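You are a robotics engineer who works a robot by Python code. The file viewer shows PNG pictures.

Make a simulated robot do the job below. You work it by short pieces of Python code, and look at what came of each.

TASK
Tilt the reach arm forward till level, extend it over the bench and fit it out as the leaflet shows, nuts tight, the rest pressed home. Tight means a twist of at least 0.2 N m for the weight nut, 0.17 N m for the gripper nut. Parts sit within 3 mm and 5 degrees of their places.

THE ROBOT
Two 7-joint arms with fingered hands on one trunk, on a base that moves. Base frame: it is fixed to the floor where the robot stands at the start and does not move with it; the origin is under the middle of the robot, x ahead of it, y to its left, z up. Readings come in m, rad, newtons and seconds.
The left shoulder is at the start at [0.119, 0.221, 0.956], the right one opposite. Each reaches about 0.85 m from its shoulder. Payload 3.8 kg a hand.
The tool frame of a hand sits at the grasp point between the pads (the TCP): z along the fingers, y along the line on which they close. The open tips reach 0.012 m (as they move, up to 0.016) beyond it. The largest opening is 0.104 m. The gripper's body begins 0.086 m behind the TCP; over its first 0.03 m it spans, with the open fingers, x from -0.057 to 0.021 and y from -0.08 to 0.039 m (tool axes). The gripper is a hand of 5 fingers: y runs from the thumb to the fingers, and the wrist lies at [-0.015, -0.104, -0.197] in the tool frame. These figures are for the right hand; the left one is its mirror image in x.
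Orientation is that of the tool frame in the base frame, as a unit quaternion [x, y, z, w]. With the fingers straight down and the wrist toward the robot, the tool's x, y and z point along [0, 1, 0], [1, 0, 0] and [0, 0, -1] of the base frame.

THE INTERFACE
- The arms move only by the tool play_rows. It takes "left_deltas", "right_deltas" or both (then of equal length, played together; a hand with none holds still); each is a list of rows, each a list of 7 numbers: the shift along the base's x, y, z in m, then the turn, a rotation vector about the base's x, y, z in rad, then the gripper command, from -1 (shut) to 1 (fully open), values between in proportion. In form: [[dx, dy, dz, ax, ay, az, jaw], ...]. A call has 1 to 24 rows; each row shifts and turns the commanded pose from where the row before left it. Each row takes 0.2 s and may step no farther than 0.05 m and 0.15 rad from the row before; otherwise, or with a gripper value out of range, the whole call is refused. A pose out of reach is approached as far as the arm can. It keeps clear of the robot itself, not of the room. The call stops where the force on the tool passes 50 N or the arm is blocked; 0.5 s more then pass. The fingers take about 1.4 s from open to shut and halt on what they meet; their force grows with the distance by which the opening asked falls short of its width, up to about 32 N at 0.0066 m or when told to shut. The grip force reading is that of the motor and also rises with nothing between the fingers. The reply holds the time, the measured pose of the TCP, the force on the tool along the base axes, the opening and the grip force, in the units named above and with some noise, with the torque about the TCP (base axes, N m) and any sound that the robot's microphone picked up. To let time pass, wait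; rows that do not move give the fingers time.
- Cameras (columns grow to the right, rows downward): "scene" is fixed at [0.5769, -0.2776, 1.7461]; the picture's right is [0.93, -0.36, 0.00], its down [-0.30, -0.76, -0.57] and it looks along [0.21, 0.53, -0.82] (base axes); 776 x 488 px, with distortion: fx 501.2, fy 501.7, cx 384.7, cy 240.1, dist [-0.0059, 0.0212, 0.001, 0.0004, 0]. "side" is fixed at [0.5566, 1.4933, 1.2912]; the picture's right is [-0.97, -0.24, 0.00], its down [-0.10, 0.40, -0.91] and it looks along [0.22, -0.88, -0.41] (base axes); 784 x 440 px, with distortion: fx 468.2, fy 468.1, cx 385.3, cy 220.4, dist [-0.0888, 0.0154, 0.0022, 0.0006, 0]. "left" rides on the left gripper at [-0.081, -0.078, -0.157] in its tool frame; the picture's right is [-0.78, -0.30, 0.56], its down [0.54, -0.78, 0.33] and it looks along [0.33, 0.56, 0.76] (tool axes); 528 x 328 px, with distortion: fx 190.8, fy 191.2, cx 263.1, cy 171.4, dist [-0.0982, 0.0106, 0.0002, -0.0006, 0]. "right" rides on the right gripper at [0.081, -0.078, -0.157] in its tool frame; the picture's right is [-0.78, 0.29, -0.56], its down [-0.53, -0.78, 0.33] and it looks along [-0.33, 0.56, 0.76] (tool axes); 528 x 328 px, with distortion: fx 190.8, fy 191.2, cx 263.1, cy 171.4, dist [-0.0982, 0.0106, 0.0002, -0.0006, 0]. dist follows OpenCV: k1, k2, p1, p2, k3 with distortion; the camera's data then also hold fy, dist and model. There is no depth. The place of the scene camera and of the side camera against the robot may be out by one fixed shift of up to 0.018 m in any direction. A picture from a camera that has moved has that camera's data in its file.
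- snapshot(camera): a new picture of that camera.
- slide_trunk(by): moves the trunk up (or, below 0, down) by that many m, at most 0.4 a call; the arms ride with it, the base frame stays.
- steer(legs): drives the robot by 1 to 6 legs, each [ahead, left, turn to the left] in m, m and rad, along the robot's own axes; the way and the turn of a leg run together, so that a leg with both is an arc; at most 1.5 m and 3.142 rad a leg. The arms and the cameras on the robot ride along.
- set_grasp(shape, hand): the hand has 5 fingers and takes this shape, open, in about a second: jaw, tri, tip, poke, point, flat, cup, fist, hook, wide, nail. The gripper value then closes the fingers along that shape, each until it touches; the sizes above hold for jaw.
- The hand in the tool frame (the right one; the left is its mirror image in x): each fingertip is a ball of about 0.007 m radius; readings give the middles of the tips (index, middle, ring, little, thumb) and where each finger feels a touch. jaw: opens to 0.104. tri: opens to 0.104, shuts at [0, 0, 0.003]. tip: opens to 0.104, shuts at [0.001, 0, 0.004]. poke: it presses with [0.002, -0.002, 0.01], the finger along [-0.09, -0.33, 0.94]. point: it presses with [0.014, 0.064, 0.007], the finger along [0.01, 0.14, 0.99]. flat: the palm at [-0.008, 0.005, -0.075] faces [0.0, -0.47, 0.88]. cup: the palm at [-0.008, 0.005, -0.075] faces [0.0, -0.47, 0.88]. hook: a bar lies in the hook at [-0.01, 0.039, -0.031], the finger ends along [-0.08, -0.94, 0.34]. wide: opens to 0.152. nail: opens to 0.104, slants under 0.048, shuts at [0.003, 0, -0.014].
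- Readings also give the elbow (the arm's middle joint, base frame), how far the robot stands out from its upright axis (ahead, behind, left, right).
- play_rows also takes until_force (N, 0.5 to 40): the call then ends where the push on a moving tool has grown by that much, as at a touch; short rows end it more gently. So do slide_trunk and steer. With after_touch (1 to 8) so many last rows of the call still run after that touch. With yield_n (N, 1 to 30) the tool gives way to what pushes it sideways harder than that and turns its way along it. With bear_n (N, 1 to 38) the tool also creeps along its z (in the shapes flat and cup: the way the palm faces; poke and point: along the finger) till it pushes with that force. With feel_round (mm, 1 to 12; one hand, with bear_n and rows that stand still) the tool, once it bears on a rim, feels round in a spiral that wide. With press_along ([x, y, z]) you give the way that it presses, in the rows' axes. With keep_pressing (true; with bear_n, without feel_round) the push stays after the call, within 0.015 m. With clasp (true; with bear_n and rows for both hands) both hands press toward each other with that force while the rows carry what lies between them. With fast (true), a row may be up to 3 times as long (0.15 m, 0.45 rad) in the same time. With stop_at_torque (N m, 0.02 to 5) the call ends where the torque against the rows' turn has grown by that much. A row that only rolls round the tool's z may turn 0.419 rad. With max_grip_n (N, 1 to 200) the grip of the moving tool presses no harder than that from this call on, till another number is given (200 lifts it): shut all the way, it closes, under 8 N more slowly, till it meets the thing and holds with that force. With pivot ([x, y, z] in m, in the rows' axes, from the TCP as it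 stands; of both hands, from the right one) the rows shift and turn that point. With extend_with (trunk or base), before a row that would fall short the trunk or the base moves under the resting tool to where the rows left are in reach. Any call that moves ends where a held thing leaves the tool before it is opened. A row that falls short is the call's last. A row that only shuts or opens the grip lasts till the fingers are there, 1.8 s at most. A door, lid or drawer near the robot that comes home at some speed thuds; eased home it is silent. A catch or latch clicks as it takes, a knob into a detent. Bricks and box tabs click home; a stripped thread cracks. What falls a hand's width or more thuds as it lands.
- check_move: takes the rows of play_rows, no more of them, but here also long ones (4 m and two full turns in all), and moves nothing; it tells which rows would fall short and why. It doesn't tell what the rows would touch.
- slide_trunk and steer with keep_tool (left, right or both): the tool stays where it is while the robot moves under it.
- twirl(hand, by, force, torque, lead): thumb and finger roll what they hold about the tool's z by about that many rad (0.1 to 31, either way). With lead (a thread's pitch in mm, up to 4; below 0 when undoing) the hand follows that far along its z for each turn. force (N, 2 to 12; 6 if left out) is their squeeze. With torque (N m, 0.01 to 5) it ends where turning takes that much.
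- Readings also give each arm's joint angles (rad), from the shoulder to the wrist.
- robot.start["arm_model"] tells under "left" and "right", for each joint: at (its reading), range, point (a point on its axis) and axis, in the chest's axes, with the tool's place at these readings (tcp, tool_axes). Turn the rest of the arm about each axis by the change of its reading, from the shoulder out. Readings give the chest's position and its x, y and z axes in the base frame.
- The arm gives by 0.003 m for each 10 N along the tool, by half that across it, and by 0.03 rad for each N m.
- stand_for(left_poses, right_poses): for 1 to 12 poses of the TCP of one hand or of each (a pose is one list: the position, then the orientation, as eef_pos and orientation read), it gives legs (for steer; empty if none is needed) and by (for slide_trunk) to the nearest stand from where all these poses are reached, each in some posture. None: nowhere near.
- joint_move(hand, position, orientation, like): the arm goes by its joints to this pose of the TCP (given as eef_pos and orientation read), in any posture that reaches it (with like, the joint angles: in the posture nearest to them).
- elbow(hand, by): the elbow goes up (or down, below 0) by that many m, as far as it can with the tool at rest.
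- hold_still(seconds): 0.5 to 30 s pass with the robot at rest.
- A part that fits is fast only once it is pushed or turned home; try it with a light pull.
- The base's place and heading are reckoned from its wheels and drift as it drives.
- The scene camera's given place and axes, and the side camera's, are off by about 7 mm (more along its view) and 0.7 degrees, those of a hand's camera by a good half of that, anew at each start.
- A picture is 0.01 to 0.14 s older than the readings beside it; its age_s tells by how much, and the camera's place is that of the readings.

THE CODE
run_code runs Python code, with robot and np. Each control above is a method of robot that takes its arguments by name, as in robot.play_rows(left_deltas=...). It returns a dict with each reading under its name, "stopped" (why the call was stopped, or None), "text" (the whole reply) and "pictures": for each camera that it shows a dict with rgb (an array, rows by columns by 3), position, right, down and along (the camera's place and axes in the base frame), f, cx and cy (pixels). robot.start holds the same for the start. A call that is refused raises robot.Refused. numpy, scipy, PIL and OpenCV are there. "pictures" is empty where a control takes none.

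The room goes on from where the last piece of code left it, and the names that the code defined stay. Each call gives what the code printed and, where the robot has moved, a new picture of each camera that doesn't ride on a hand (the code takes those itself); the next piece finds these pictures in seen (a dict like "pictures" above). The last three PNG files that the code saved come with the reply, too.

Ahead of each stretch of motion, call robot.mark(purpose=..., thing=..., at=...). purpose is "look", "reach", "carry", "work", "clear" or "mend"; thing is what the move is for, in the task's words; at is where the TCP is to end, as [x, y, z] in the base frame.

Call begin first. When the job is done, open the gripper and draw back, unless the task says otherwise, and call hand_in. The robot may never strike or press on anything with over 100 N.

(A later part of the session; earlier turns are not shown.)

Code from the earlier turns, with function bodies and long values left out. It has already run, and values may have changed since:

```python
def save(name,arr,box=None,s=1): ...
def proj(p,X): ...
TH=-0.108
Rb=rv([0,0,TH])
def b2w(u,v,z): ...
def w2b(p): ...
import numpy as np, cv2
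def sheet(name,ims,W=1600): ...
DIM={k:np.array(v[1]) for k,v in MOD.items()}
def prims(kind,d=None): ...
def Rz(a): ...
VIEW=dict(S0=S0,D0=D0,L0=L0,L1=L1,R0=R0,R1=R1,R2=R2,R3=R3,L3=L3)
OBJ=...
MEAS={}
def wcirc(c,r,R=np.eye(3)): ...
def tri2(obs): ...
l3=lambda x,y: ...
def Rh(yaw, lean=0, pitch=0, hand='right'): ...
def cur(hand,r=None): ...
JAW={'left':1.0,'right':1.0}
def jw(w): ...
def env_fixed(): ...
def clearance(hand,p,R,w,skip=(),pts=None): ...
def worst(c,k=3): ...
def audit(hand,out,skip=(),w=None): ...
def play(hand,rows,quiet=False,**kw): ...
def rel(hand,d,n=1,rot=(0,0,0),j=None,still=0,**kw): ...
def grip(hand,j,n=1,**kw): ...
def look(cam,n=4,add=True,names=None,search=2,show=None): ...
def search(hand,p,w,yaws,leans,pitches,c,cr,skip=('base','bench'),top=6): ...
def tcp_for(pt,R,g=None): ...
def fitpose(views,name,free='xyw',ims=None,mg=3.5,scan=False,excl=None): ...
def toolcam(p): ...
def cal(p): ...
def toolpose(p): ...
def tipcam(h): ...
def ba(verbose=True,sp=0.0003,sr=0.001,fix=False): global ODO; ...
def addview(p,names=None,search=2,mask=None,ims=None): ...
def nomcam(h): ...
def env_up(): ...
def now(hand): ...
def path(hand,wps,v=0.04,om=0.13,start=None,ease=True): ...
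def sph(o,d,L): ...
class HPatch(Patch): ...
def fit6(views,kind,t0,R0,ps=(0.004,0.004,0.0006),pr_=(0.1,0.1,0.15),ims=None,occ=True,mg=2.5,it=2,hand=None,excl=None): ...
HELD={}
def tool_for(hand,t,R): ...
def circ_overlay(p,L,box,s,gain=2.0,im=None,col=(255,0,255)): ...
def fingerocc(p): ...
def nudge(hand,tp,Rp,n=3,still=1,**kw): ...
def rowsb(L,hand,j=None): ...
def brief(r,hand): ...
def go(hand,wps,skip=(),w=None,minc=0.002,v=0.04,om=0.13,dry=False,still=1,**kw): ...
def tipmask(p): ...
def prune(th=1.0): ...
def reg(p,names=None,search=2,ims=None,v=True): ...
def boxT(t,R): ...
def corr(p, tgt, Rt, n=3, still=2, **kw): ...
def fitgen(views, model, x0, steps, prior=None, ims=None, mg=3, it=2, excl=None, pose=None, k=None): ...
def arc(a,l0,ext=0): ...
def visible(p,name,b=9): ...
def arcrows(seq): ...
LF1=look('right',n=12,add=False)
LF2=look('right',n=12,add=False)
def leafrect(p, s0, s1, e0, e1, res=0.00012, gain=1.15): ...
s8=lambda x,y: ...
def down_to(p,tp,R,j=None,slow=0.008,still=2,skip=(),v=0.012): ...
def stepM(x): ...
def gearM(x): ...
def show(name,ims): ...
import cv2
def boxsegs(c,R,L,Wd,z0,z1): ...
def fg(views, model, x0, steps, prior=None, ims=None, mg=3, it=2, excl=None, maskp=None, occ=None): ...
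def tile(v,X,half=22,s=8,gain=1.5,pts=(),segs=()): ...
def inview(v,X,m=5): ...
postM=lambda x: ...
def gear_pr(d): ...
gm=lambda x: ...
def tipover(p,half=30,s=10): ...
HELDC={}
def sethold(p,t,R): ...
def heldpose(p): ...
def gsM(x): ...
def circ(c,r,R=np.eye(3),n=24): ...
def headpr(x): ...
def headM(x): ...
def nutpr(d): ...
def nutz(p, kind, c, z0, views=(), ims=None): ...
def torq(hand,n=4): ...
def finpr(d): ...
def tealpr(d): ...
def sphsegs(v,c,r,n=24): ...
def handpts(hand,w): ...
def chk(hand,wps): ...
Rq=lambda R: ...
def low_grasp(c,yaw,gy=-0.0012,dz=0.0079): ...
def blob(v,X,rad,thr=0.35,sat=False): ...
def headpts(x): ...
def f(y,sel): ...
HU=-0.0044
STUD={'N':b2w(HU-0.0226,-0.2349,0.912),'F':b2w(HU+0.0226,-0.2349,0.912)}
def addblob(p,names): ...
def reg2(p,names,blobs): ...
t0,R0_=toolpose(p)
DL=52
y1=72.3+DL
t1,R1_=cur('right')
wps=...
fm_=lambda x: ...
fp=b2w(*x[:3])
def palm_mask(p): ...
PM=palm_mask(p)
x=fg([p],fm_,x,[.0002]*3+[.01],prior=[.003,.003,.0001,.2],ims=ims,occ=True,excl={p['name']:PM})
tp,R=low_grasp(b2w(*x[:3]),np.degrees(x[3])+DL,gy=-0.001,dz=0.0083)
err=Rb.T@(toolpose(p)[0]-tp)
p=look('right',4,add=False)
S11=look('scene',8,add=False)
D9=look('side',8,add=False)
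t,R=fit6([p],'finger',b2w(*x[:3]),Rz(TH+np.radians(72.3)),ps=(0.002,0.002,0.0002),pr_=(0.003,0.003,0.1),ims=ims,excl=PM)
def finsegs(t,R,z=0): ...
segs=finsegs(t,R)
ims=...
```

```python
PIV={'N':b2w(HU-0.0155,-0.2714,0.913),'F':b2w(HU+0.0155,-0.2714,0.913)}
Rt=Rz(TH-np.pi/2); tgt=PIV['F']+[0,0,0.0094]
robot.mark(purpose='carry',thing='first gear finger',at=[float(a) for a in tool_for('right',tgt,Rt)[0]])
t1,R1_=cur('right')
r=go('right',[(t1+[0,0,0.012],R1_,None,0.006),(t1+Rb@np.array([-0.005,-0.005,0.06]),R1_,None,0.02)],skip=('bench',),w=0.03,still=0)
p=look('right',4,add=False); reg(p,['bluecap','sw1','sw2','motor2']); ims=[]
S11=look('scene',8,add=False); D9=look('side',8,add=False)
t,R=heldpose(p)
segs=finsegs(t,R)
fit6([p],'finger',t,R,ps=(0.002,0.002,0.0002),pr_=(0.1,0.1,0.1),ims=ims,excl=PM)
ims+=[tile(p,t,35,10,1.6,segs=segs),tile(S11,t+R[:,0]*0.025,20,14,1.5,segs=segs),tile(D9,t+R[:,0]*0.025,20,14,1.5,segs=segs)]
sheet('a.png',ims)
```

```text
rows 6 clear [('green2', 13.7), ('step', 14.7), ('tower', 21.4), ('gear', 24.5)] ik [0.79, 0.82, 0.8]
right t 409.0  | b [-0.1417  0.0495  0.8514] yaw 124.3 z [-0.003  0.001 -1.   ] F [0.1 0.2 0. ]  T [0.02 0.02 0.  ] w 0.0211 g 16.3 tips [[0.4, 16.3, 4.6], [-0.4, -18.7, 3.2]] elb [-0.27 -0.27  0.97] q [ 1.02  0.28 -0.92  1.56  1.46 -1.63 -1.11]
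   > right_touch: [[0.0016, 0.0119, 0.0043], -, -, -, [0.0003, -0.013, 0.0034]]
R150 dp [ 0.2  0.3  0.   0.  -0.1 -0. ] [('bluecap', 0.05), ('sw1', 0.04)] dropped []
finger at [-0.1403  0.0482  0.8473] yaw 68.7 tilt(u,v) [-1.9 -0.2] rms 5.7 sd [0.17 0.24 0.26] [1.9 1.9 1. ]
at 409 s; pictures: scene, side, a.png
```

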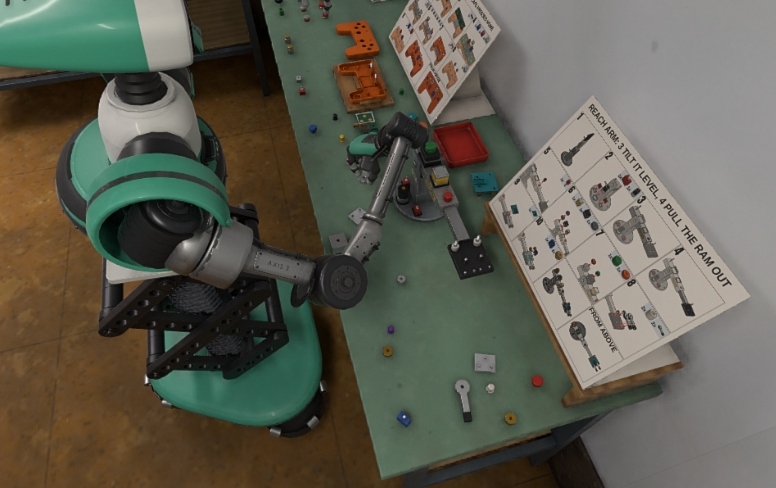

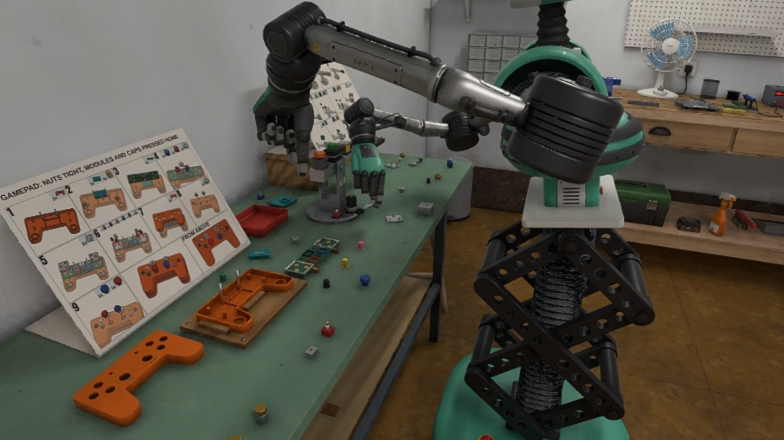

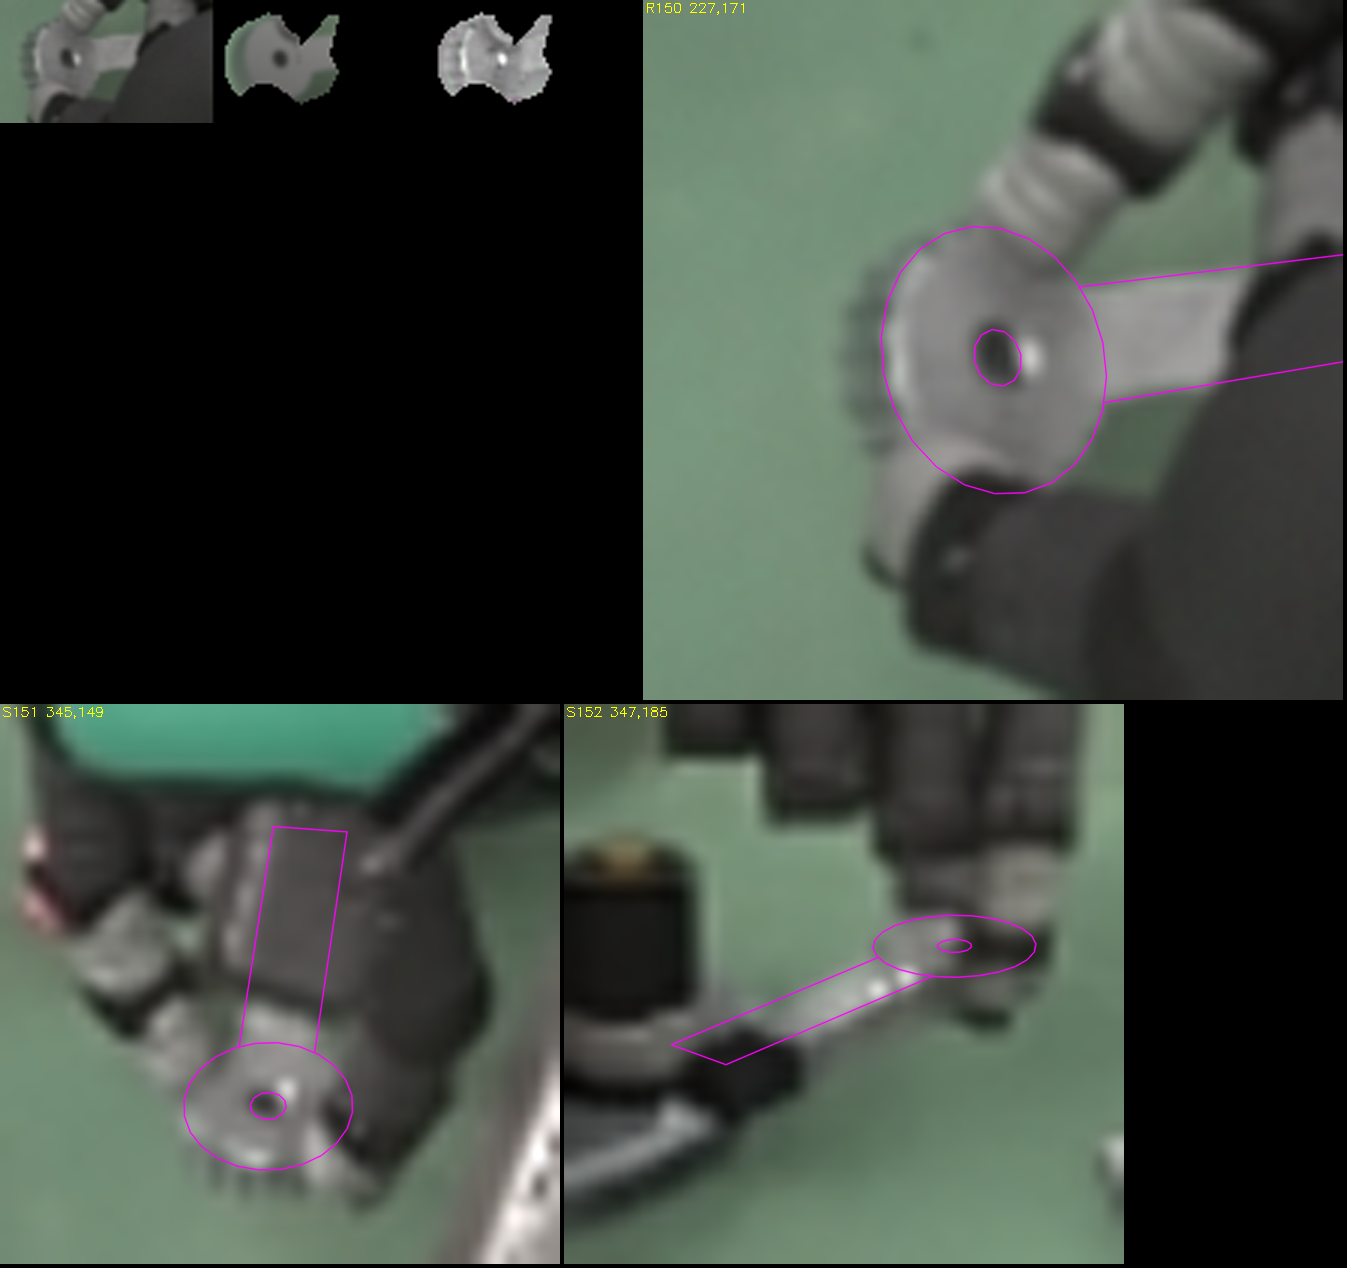

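```python
import inspect
print(cur('right'))
print(HELD, HELDC)
print(JAW)
```

```text
(array([0.8325, 0.4705, 0.8514]), array([[-0.8819, -0.4714, -0.0024],
       [-0.4714,  0.8819,  0.0015],
       [ 0.0015,  0.0024, -1.    ]]))
{'right': (array([0.0002, 0.0005, 0.0032]), array([[-0.8211,  0.5707,  0.0042],
       [ 0.5707,  0.8211,  0.0019],
       [-0.0024,  0.0039, -1.    ]])), 'left': (array([-0.0002,  0.0007, -0.0003]), array([[ 0.5896,  0.8077,  0.0073],
       [ 0.8077, -0.5896,  0.0031],
       [ 0.0068,  0.0041, -1.    ]]))} {'left': (array([-0.0018,  0.0323,  0.1925]), array([[-0.6956, -0.4547, -0.5562],
       [-0.3181,  0.8891, -0.3291],
       [ 0.6442, -0.052 , -0.7631]])), 'right': (array([-0.0008,  0.0377,  0.1999]), array([[ 0.8108, -0.1969,  0.5512],
       [-0.0049, -0.944 , -0.33  ],
       [ 0.5852,  0.2649, -0.7664]]))}
{'left': -0.19230769230769218, 'right': -1.0}
at 409 s; pictures: none, as the robot has not moved
```

```python
print(type(VIEW), len(VIEW))
for k,v in VIEW.items():
    if v['cam'] in('left','right'):
        print(k, np.round(w2b(v['position']),3), np.round(Rb.T@np.array(v['along']),2), end=' | ')
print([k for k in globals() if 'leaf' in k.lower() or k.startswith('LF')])
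```

```text
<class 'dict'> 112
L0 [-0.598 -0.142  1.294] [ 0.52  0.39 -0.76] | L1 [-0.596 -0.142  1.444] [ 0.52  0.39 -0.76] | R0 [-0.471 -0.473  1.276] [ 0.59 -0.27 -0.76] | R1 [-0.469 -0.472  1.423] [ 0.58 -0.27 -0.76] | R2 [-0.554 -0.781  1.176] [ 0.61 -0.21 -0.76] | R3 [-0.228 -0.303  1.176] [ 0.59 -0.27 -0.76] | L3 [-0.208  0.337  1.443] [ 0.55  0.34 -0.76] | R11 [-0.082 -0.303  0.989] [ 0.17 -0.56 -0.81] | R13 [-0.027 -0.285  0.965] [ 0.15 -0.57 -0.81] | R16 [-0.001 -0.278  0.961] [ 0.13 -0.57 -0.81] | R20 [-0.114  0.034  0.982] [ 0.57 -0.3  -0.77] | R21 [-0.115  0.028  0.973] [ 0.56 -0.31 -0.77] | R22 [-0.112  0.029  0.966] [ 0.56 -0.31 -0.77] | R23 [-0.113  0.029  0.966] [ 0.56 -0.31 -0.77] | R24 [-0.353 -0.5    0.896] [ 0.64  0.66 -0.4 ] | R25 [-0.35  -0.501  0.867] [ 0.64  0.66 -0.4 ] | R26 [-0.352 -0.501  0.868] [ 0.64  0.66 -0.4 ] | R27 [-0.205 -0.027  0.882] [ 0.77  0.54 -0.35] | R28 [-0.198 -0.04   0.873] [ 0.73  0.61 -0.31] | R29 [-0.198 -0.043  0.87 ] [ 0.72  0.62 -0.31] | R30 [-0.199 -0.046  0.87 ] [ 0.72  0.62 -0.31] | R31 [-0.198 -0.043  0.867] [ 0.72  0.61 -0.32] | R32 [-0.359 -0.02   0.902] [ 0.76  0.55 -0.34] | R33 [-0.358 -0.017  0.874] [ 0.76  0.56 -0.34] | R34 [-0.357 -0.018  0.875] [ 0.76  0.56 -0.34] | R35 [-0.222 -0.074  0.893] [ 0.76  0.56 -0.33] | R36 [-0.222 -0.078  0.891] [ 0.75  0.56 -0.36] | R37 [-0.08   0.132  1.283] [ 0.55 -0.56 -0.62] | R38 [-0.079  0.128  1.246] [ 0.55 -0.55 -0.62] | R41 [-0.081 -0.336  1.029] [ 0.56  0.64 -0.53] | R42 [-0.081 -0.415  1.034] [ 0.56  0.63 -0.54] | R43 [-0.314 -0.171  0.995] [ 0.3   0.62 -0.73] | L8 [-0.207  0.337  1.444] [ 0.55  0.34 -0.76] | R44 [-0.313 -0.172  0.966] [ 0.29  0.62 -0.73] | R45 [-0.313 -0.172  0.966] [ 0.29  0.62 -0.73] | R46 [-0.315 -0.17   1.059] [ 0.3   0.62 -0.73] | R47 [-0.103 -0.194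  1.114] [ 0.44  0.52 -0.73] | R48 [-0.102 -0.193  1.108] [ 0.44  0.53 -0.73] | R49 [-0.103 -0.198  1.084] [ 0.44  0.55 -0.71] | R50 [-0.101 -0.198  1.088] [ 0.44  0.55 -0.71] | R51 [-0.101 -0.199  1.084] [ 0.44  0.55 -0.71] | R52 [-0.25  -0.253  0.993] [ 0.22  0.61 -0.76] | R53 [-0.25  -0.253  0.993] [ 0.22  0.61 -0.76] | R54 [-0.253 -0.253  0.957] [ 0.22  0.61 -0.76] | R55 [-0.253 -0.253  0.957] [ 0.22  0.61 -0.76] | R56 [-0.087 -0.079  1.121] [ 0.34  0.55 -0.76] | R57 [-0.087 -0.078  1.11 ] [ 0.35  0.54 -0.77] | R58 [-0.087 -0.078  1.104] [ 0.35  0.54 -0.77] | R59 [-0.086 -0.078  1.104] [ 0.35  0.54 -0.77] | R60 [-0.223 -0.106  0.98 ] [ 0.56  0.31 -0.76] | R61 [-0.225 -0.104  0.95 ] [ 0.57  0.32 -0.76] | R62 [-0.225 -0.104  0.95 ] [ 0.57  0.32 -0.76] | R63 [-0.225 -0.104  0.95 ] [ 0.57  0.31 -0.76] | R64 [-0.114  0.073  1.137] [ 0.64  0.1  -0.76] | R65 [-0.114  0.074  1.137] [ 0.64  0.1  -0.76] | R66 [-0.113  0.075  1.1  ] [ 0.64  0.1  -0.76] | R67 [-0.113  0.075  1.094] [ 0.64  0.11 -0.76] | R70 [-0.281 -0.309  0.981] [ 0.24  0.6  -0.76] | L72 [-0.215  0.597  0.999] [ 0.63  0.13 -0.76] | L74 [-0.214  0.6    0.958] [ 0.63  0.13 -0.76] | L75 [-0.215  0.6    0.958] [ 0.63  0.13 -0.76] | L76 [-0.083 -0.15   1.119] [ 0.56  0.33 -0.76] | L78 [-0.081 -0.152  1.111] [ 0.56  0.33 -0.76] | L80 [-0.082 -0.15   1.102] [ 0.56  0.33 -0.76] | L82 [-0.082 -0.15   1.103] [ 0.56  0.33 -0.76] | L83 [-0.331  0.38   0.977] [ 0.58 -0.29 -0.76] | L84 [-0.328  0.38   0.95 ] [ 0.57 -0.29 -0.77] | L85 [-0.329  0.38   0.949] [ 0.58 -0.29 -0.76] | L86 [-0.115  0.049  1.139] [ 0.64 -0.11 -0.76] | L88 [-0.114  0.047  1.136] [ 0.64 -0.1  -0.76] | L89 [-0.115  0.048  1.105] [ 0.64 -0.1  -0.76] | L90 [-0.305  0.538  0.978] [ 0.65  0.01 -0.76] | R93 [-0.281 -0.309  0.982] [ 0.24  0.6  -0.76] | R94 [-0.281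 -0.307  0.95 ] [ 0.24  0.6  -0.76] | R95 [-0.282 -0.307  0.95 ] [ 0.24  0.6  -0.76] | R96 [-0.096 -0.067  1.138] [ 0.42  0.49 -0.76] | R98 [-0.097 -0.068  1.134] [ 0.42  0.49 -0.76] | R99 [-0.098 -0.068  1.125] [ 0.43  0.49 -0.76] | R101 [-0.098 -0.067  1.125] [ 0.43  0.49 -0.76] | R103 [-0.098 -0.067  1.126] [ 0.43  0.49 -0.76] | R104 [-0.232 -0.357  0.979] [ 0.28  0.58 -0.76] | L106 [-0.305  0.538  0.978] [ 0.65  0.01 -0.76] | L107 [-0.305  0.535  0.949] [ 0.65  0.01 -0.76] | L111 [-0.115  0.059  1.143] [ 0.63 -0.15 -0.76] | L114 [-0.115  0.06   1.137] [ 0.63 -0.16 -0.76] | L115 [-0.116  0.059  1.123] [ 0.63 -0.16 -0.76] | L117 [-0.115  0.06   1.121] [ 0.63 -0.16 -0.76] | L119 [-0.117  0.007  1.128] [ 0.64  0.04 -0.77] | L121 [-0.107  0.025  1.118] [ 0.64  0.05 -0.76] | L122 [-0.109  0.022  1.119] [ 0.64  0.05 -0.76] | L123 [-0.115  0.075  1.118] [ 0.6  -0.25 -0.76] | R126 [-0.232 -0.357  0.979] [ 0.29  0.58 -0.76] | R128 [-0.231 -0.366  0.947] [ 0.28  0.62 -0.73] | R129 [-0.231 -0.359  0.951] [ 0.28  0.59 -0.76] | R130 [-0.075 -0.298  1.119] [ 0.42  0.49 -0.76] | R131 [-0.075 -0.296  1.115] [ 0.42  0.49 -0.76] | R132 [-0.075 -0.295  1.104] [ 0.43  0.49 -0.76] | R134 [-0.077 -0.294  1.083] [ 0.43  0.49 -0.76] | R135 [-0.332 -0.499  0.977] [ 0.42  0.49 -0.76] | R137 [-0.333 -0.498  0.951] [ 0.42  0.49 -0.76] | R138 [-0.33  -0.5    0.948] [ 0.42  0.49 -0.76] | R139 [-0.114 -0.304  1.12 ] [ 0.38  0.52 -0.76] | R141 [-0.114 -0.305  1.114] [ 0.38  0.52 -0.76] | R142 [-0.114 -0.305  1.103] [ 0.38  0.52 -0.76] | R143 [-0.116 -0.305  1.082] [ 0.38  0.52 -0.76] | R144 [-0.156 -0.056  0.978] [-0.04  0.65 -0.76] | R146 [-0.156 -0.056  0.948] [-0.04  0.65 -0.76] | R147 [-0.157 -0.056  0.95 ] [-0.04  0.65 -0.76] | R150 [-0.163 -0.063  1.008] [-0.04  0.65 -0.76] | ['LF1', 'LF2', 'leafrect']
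at 409 s; pictures: none, as the robot has not moved
```

```python
print(type(LF1),type(LF2))
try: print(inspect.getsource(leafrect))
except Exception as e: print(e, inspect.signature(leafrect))
for L in (LF1,LF2):
    if isinstance(L,dict): print(L.get('name'),L['cam'],L['rgb'].shape)
    else: print(getattr(L,'shape',None))
from PIL import Image
for nm,k in (('a.png','R13'),('b.png','R16')):
    im=VIEW[k]['rgb']; Image.fromarray(np.clip(im,0,255).astype('uint8')).resize((1584,984),Image.BICUBIC).save(nm)
```

```text
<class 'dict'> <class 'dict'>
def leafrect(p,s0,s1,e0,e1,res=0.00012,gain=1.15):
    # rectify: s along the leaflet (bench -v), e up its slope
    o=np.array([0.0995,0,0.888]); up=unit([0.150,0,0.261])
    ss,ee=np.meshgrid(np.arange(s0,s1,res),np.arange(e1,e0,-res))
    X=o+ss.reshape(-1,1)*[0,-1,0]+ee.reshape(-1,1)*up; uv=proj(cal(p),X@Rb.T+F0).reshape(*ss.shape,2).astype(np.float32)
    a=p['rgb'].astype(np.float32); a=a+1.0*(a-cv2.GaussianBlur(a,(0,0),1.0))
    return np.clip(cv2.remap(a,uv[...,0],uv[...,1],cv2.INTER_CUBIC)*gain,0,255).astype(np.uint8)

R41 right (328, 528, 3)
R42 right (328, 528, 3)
at 409 s; pictures: a.png, b.png
```

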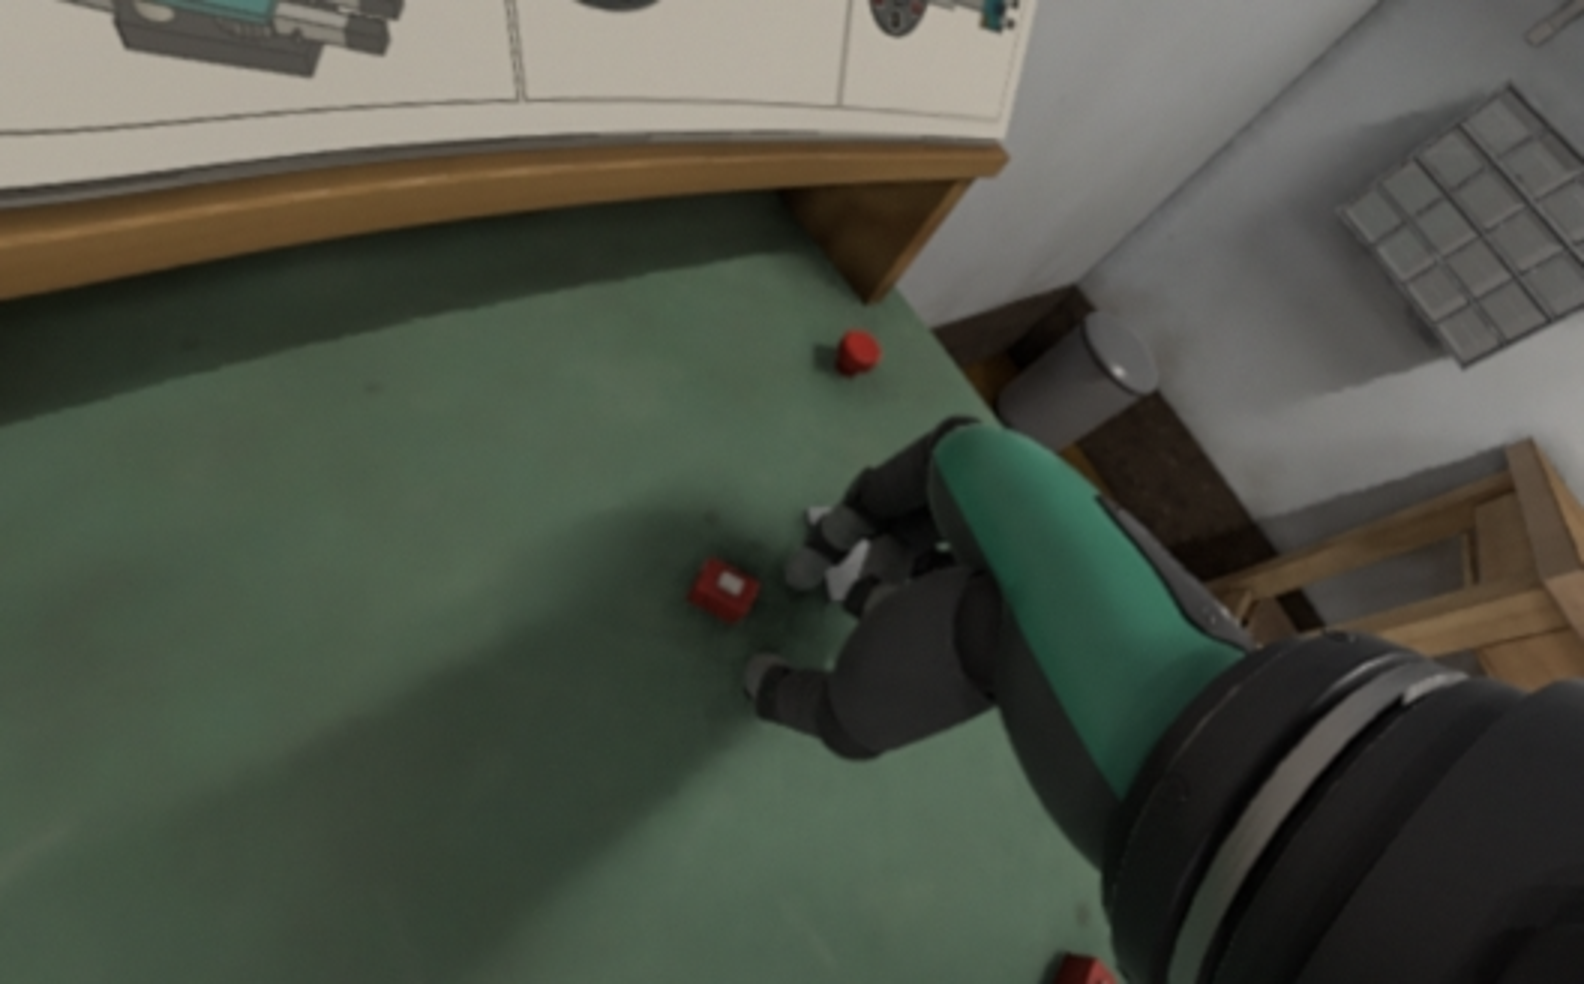

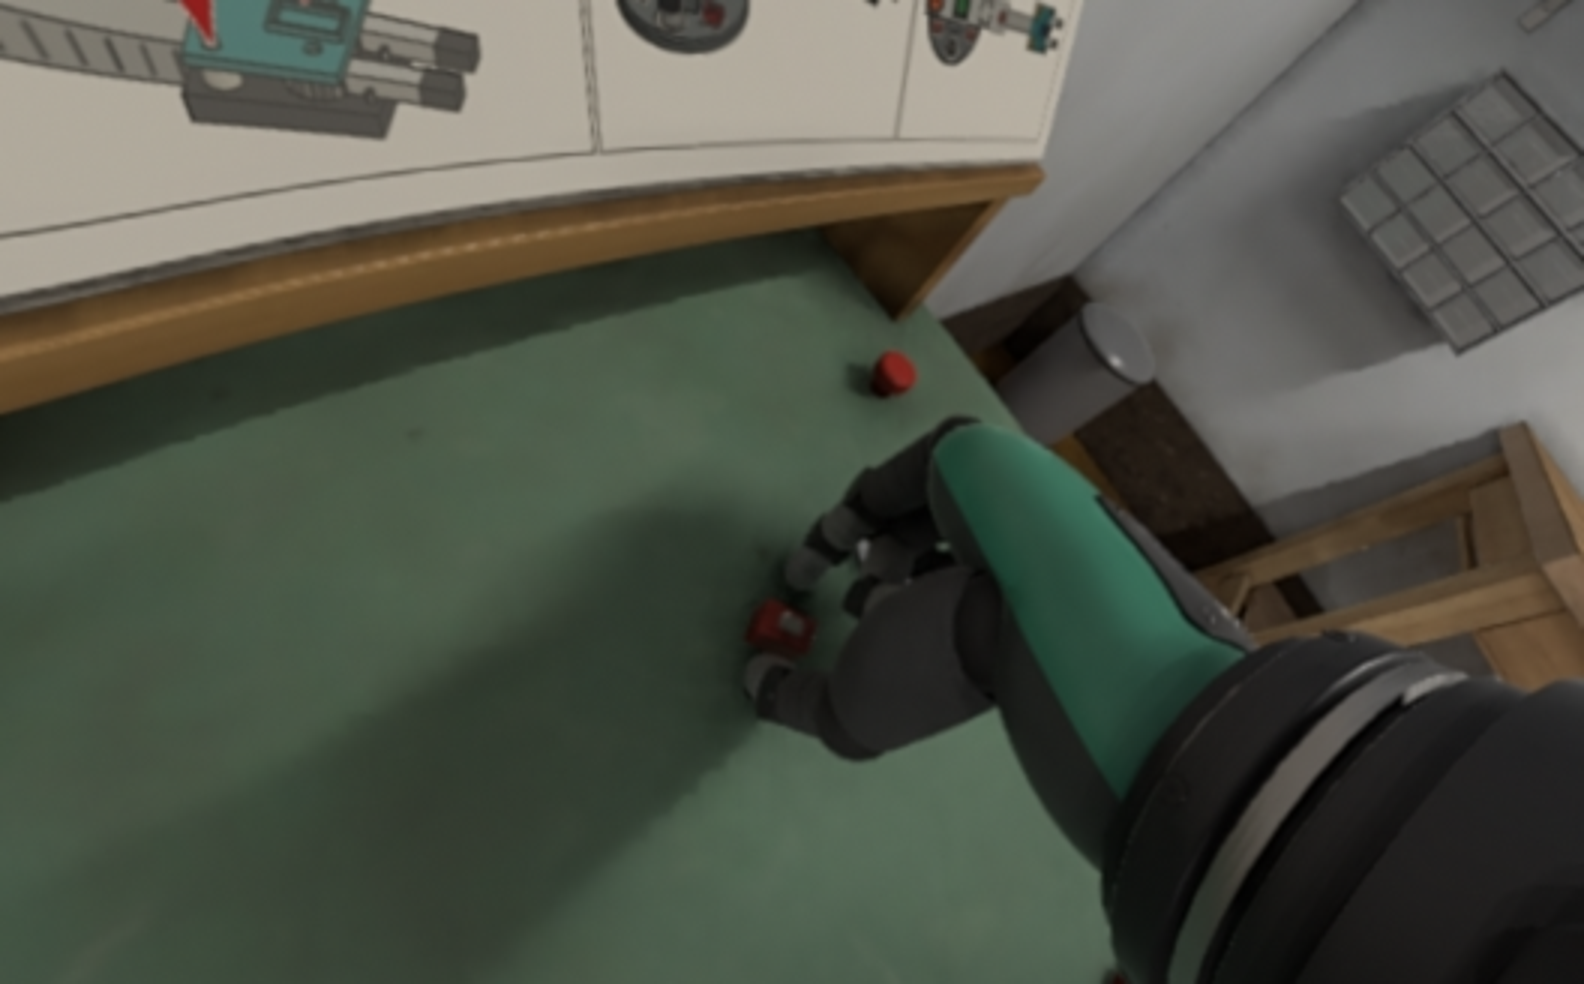

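```python
a=leafrect(LF1,0.13,0.55,0.0,0.16,res=0.00027); Image.fromarray(a).save('a.png')
b=leafrect(LF2,0.13,0.55,0.0,0.16,res=0.00027); Image.fromarray(b).save('b.png')
print(a.shape)
```

```text
(593, 1556, 3)
at 409 s; pictures: a.png, b.png
```

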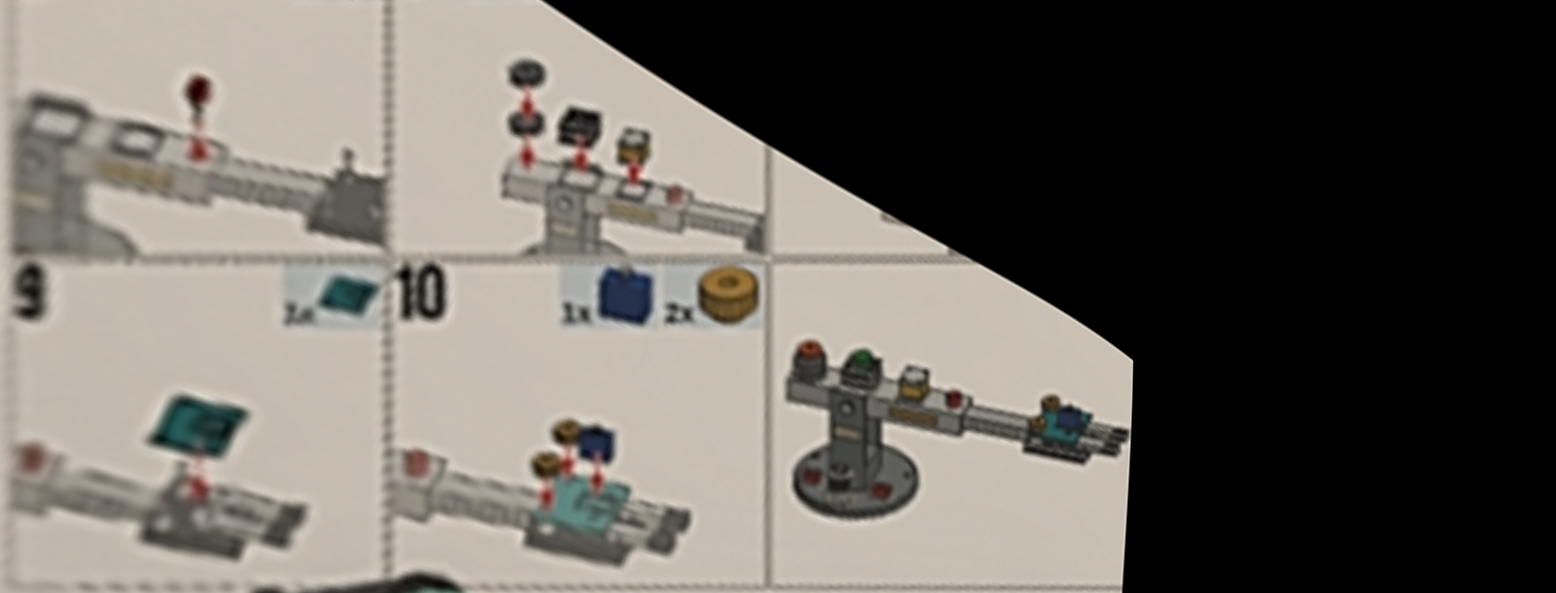

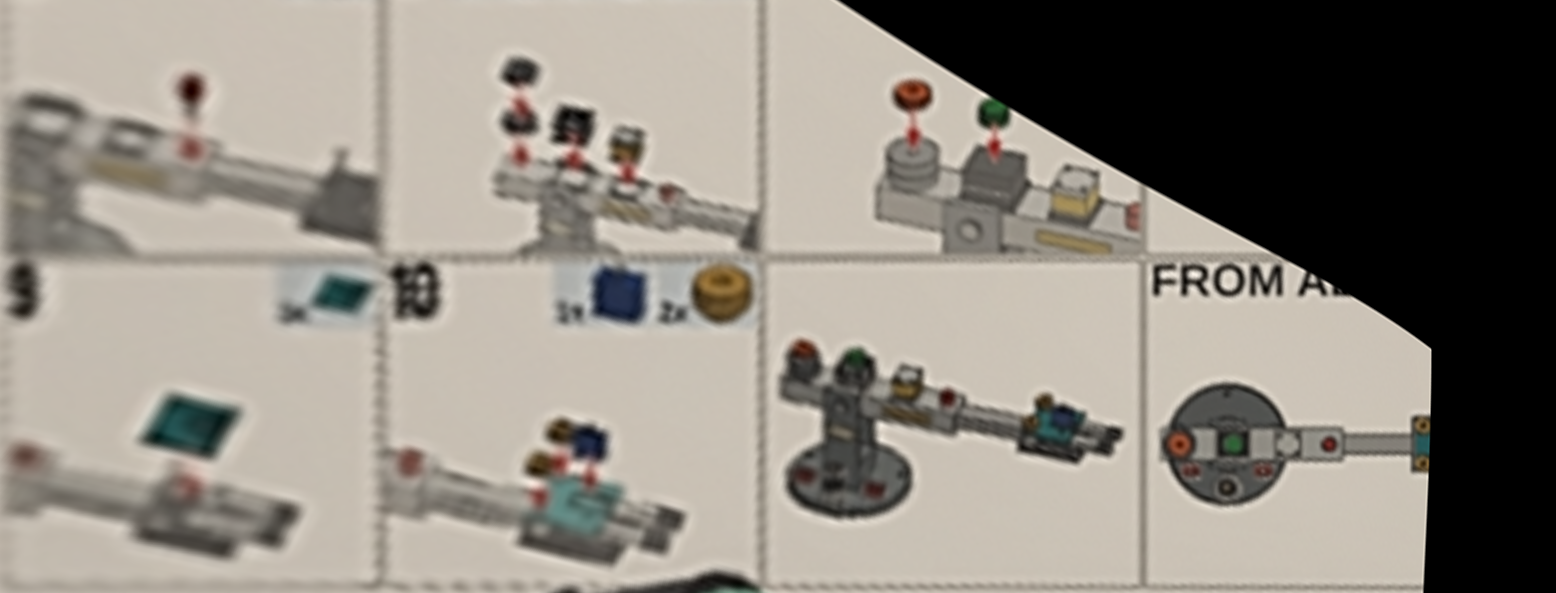

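```python
Rt=Rz(TH-np.pi/2); tgt=PIV['F']+[0,0,0.0094]
print(w2b(tgt), w2b(PIV['F']))
hov=tgt.copy(); hov[2]=0.927+0.0094+0.010
tp,Rp=tool_for('right',hov,Rt); print(w2b(tp), np.round(Rb.T@Rp,3))
W=[(b2w(-0.125,0.0,0.94),Rh(112),-1),(b2w(-0.085,-0.11,1.0),Rh(65),-1),(b2w(-0.02,-0.235,0.99),Rh(-5),-1),(tp+[0,0,0.018],Rp,-1),(tp,Rp,-1,0.012)]
rows=go('right',W,dry=True,skip=('finger1',)); print(len(rows))
```

```text
[ 0.0111 -0.2714  0.9224] [ 0.0111 -0.2714  0.913 ]
[ 0.0105 -0.2713  0.9496] [[ 0.571  0.821  0.004]
 [ 0.821 -0.571  0.002]
 [ 0.004  0.002 -1.   ]]
rows 26 clear [('pivF', 11.9), ('pivN', 21.1), ('studF', 25.0), ('gF1', 25.1)] ik [0.81, 0.77, 0.64, 0.55, 0.49, 0.47, 0.5, 0.59, 0.58, 0.59]
check: every row is in reach
right fingertips at the last pose, as now bent (base frame): [[0.961, 0.128, 0.946], [0.94, 0.134, 1.008], [0.927, 0.122, 1.015], [0.919, 0.114, 1.02], [0.934, 0.149, 0.947]]
27
at 409 s; pictures: scene, side
```

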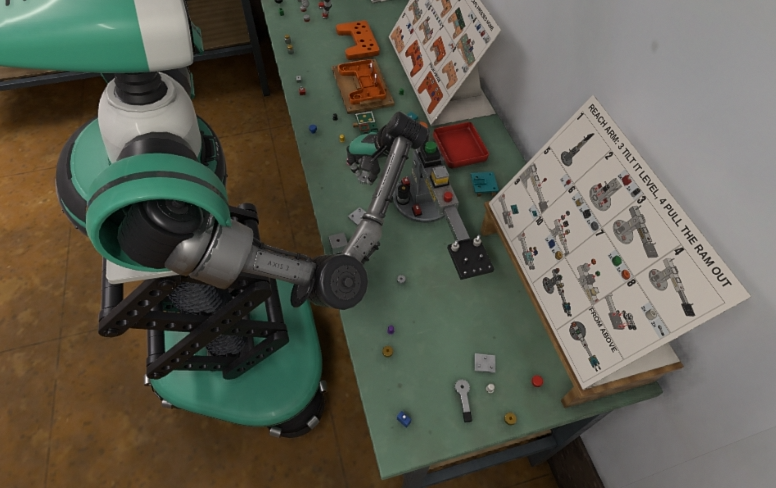

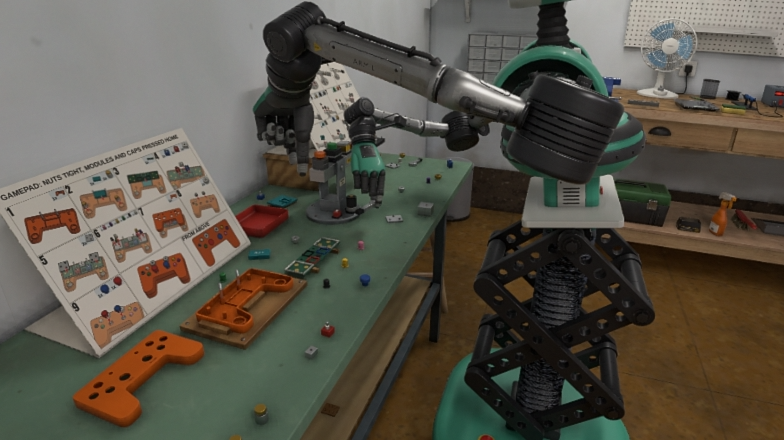

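```python
robot.mark(purpose='carry',thing='first gear finger',at=[float(x) for x in tp-[0,0,0.024]])
W=[(b2w(-0.125,0.0,0.94),Rh(99),-1),(b2w(-0.085,-0.11,1.0),Rh(57),-1),(b2w(-0.02,-0.235,0.99),Rh(-10),-1),(tp+[0,0,0.014],Rp,-1),(tp,Rp,-1,0.012)]
rows=go('right',W,dry=True,skip=('finger1',),om=0.145,v=0.045); print(len(rows))
r=go('right',W,skip=('finger1',),om=0.145,v=0.045,still=2)
p=look('right',4)
Image.fromarray(np.clip(p['rgb']*1.3,0,255).astype('uint8')).resize((1584,984),Image.BICUBIC).save('a.png')
```

```text
rows 22 clear [('pivF', 11.9), ('pivN', 21.1), ('studF', 25.0), ('gF1', 25.1)] ik [0.83, 0.68, 0.55, 0.47, 0.44, 0.48, 0.6, 0.59, 0.59]
check: every row is in reach
right fingertips at the last pose, as now bent (base frame): [[0.961, 0.128, 0.947], [0.94, 0.134, 1.009], [0.928, 0.122, 1.016], [0.919, 0.114, 1.021], [0.934, 0.15, 0.947]]
23
rows 22 clear [('pivF', 11.9), ('pivN', 21.1), ('studF', 25.0), ('gF1', 25.1)] ik [0.83, 0.68, 0.55, 0.47, 0.44, 0.48, 0.6, 0.59, 0.59]
right t 414.2  | b [ 0.0093 -0.2685  0.949 ] yaw -34.4 z [ 0.001 -0.006 -1.   ] F [-0.   0.1 -0.6] Fm [-0.1  0.3 -0.3] T [-0.03 -0.01  0.  ] w 0.021 g 16.3 tips [[0.4, 16.3, 4.6], [0.6, -18.7, 3.3]] elb [-0.32 -0.4   1.01] q [ 1.01  0.77 -0.63  1.86  0.49 -1.83  1.11]
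   > right_touch: [[0.0018, 0.0124, 0.0046], -, -, -, [0.0016, -0.0126, 0.0026]]
at 414 s; pictures: scene, side, a.png
```

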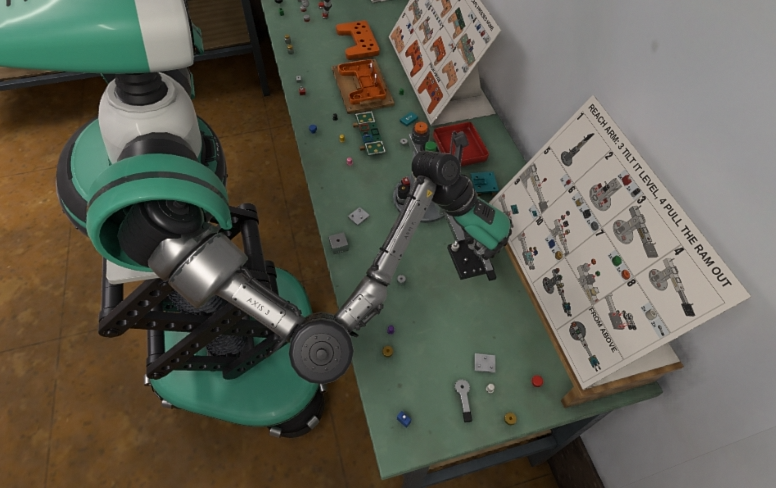

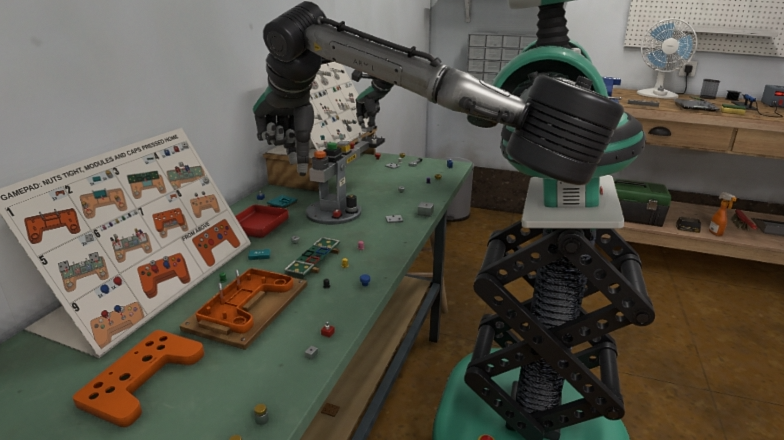

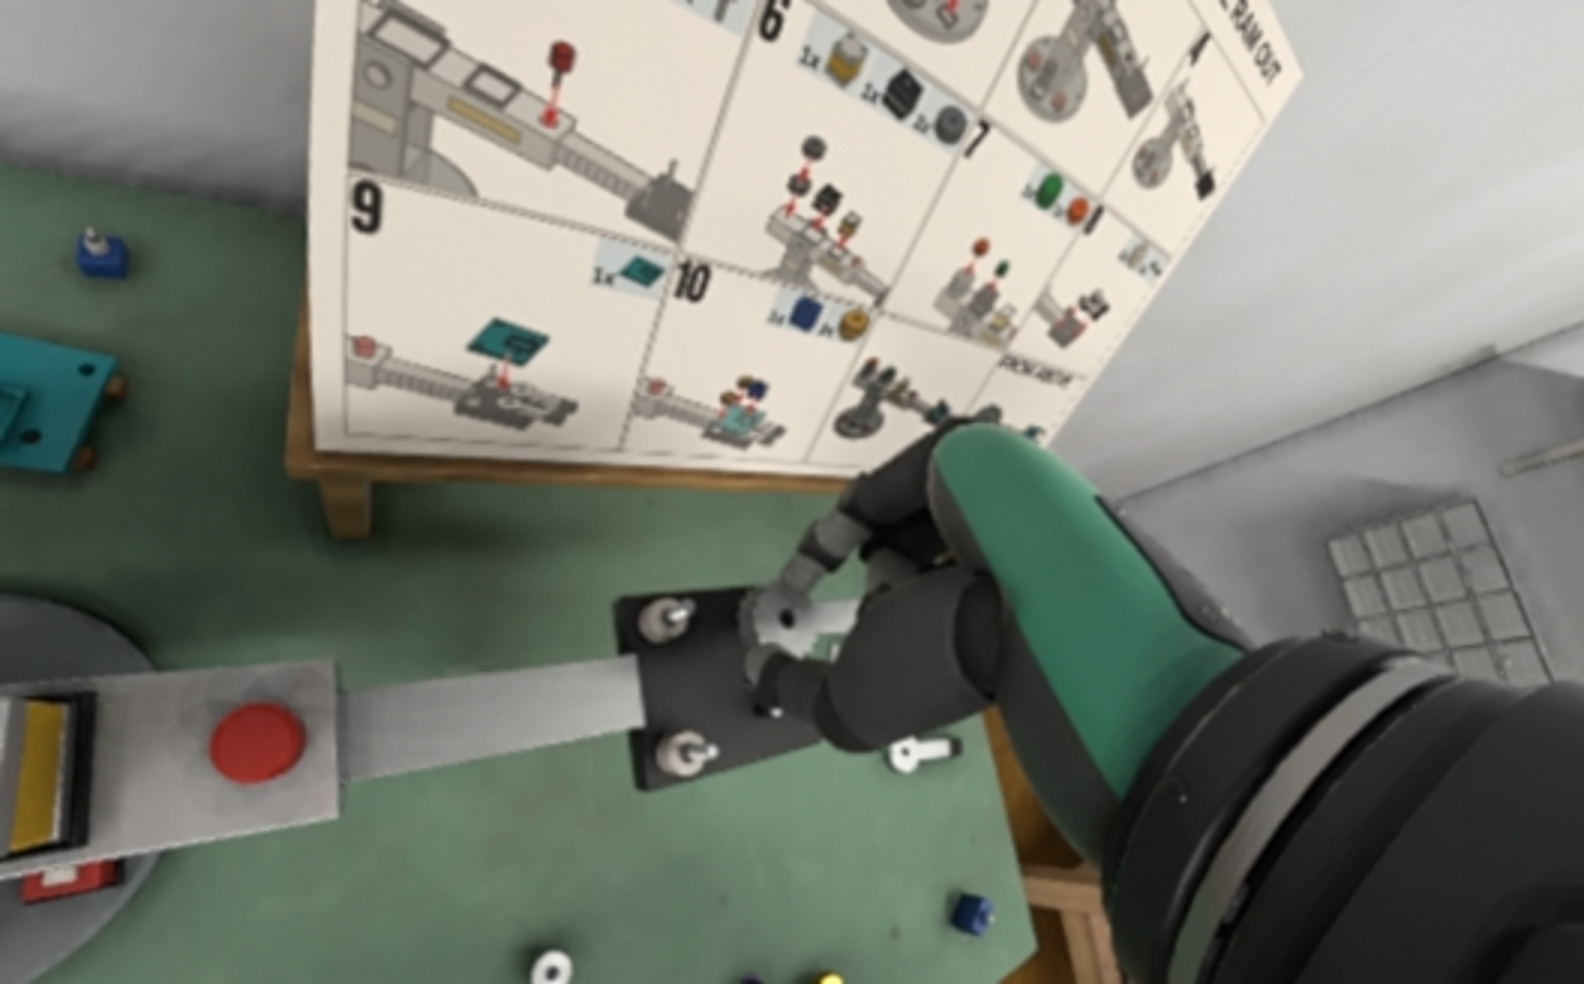

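```python
print(p['name'], np.round(p['dp']*1e3,1), p.get('dr'))
print([ (k[1]) for k in MEAS if k[0]==p['name']])
for k in ['spF','spN','pin2','hpN','greynut','servo','finger2']:
    o=OBJ[k]; print(k,{a:(np.round(w2b(b),4) if a=='p' else b) for a,b in o.items() if a in('p','kind','m','gone','yaw')}, np.round(proj(cal(p),o['p']),1))
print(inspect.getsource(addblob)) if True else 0
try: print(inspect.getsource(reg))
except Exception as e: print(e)
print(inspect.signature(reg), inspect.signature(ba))
```

```text
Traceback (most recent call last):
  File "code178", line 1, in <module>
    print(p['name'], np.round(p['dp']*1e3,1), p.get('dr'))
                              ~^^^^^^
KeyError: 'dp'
at 414 s; pictures: none, as the robot has not moved
```

```python
print(p['name'], list(p.keys()), p['name'] in VIEW)
print([ (k[1]) for k in MEAS if k[0]==p['name']])
for k in ['spF','spN','pin2','hpN','greynut','servo','finger2','purple','sw2']:
    o=OBJ[k]; print(k,{a:(np.round(w2b(b),4) if a=='p' else b) for a,b in o.items() if a in('p','kind','m','gone','yaw')}, np.round(proj(cal(p),o['p']),1), list(o.keys()))
```

```text
R153 ['position', 'right', 'down', 'along', 'f', 'cx', 'cy', 'fy', 'dist', 'model', 'age_s', 'rgb', 'cam', 'sd', 'name', 'read'] True
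['servo', 'sw2', 'pin2', 'spF']
spF {'kind': 'spacer', 'p': array([ 0.0182, -0.2349,  0.923 ]), 'yaw': 0.0} [221.4 206.4] ['kind', 'p', 'yaw']
spN {'kind': 'spacer', 'p': array([-0.027 , -0.2346,  0.923 ]), 'yaw': 0.0} [227.6 250.9] ['kind', 'p', 'yaw']
pin2 {'kind': 'pinhead', 'p': array([-0.0033, -0.1219,  0.9374]), 'yaw': -0.108} [ 83.5 248.1] ['kind', 'p', 'yaw', 'noshadow', 'sd']
hpN {'kind': 'pintop', 'p': array([-0.02  , -0.2711,  0.9266]), 'yaw': 0.0} [258.1 236.6] ['kind', 'p', 'yaw', 'flat', 'nomeas', 'sd']
greynut {'kind': 'greynut', 'p': array([-0.1238, -0.2066,  0.7938]), 'yaw': np.float64(-0.108)} [182.7 324.4] ['kind', 'p', 'yaw', 'sd']
servo {'kind': 'servo', 'p': array([-0.2045, -0.4923,  0.7984]), 'yaw': np.float64(-0.9806646259971648)} [325.8 304.7] ['kind', 'p', 'yaw']
finger2 {'kind': 'finger', 'p': array([-0.08  , -0.4622,  0.7896]), 'yaw': np.float64(-1.857480181184655)} [300.9 250.5] ['kind', 'p', 'yaw', 'flat']
purple {'kind': 'button', 'p': array([-0.178 , -0.3122,  0.7947]), 'yaw': np.float64(-0.108)} [253.2 332.1] ['kind', 'p', 'yaw', 'sd']
sw2 {'kind': 'seat', 'p': array([-0.0356, -0.0411,  0.8063]), 'yaw': 1.4627963267948965} [ 19.4 291.2] ['kind', 'p', 'yaw', 'noshadow', 'sd']
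at 414 s; pictures: none, as the robot has not moved
```

```python
ims=[]
reg(p,['sw2','pin2','spF','spN','greynut'],ims=ims)
addblob(p,['hpN']); ba(False,sp=0.0005,sr=0.0007)
print('dp',np.round(p['dp']*1e3,1),[(k[1],np.round(np.linalg.norm(proj(cal(p),OBJ[k[1]]['p'])-m[0]),2).item()) for k,m in MEAS.items() if k[0]==p['name']])
t,R=heldpose(p); print('held',np.round(w2b(t),4),np.degrees(np.arctan2(R[1,0],R[0,0])-TH),np.round(Rb.T@R[:,2],3)); print('tool',np.round(w2b(toolpose(p)[0]),4))
def headsegs():
    S=[]
    for k in 'NF':
        a=STUD[k].copy(); a[2]=0.923; b=a.copy(); b[2]=0.941; S+=[(a,b)]+circ(a,0.007,np.eye(3))
        a=PIV[k].copy(); a[2]=0.913; b=a.copy(); b[2]=0.927; S+=[(a,b)]+circ(b,0.0027,np.eye(3),10)
    S+=boxsegs(b2w(HU,-0.2615,0.913),Rz(TH),0.068,0.077,0,0)
    return S
sc=look('scene',4,add=False); sd_=look('side',4,add=False)
sheet('a.png',[tile(p,t,48,8,1.4,segs=finsegs(t,R)+headsegs()),tile(p,t,48,8,1.4),tile(sc,t,30,12,1.3,segs=finsegs(t,R)+headsegs()),tile(sd_,t,30,12,1.3,segs=finsegs(t,R)+headsegs())])
sheet('b.png',ims)
```

```text
R153 dp [-0.3  0.5  0.1  0.2  0.1  0. ] [('pin2', 0.03), ('spF', 0.89), ('spN', 0.6)] dropped [('R153', 'servo'), ('R153', 'sw2')]
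dp [-0.3  0.5  0.   0.2  0.1  0.2] [('pin2', 0.07), ('spF', 0.91), ('spN', 0.56), ('hpN', 1.19)]
held [ 0.0099 -0.269   0.9469] -89.648537084055 [0.001 0.01  1.   ]
tool [ 0.0094 -0.2689  0.9501]
at 414 s; pictures: a.png, b.png
```

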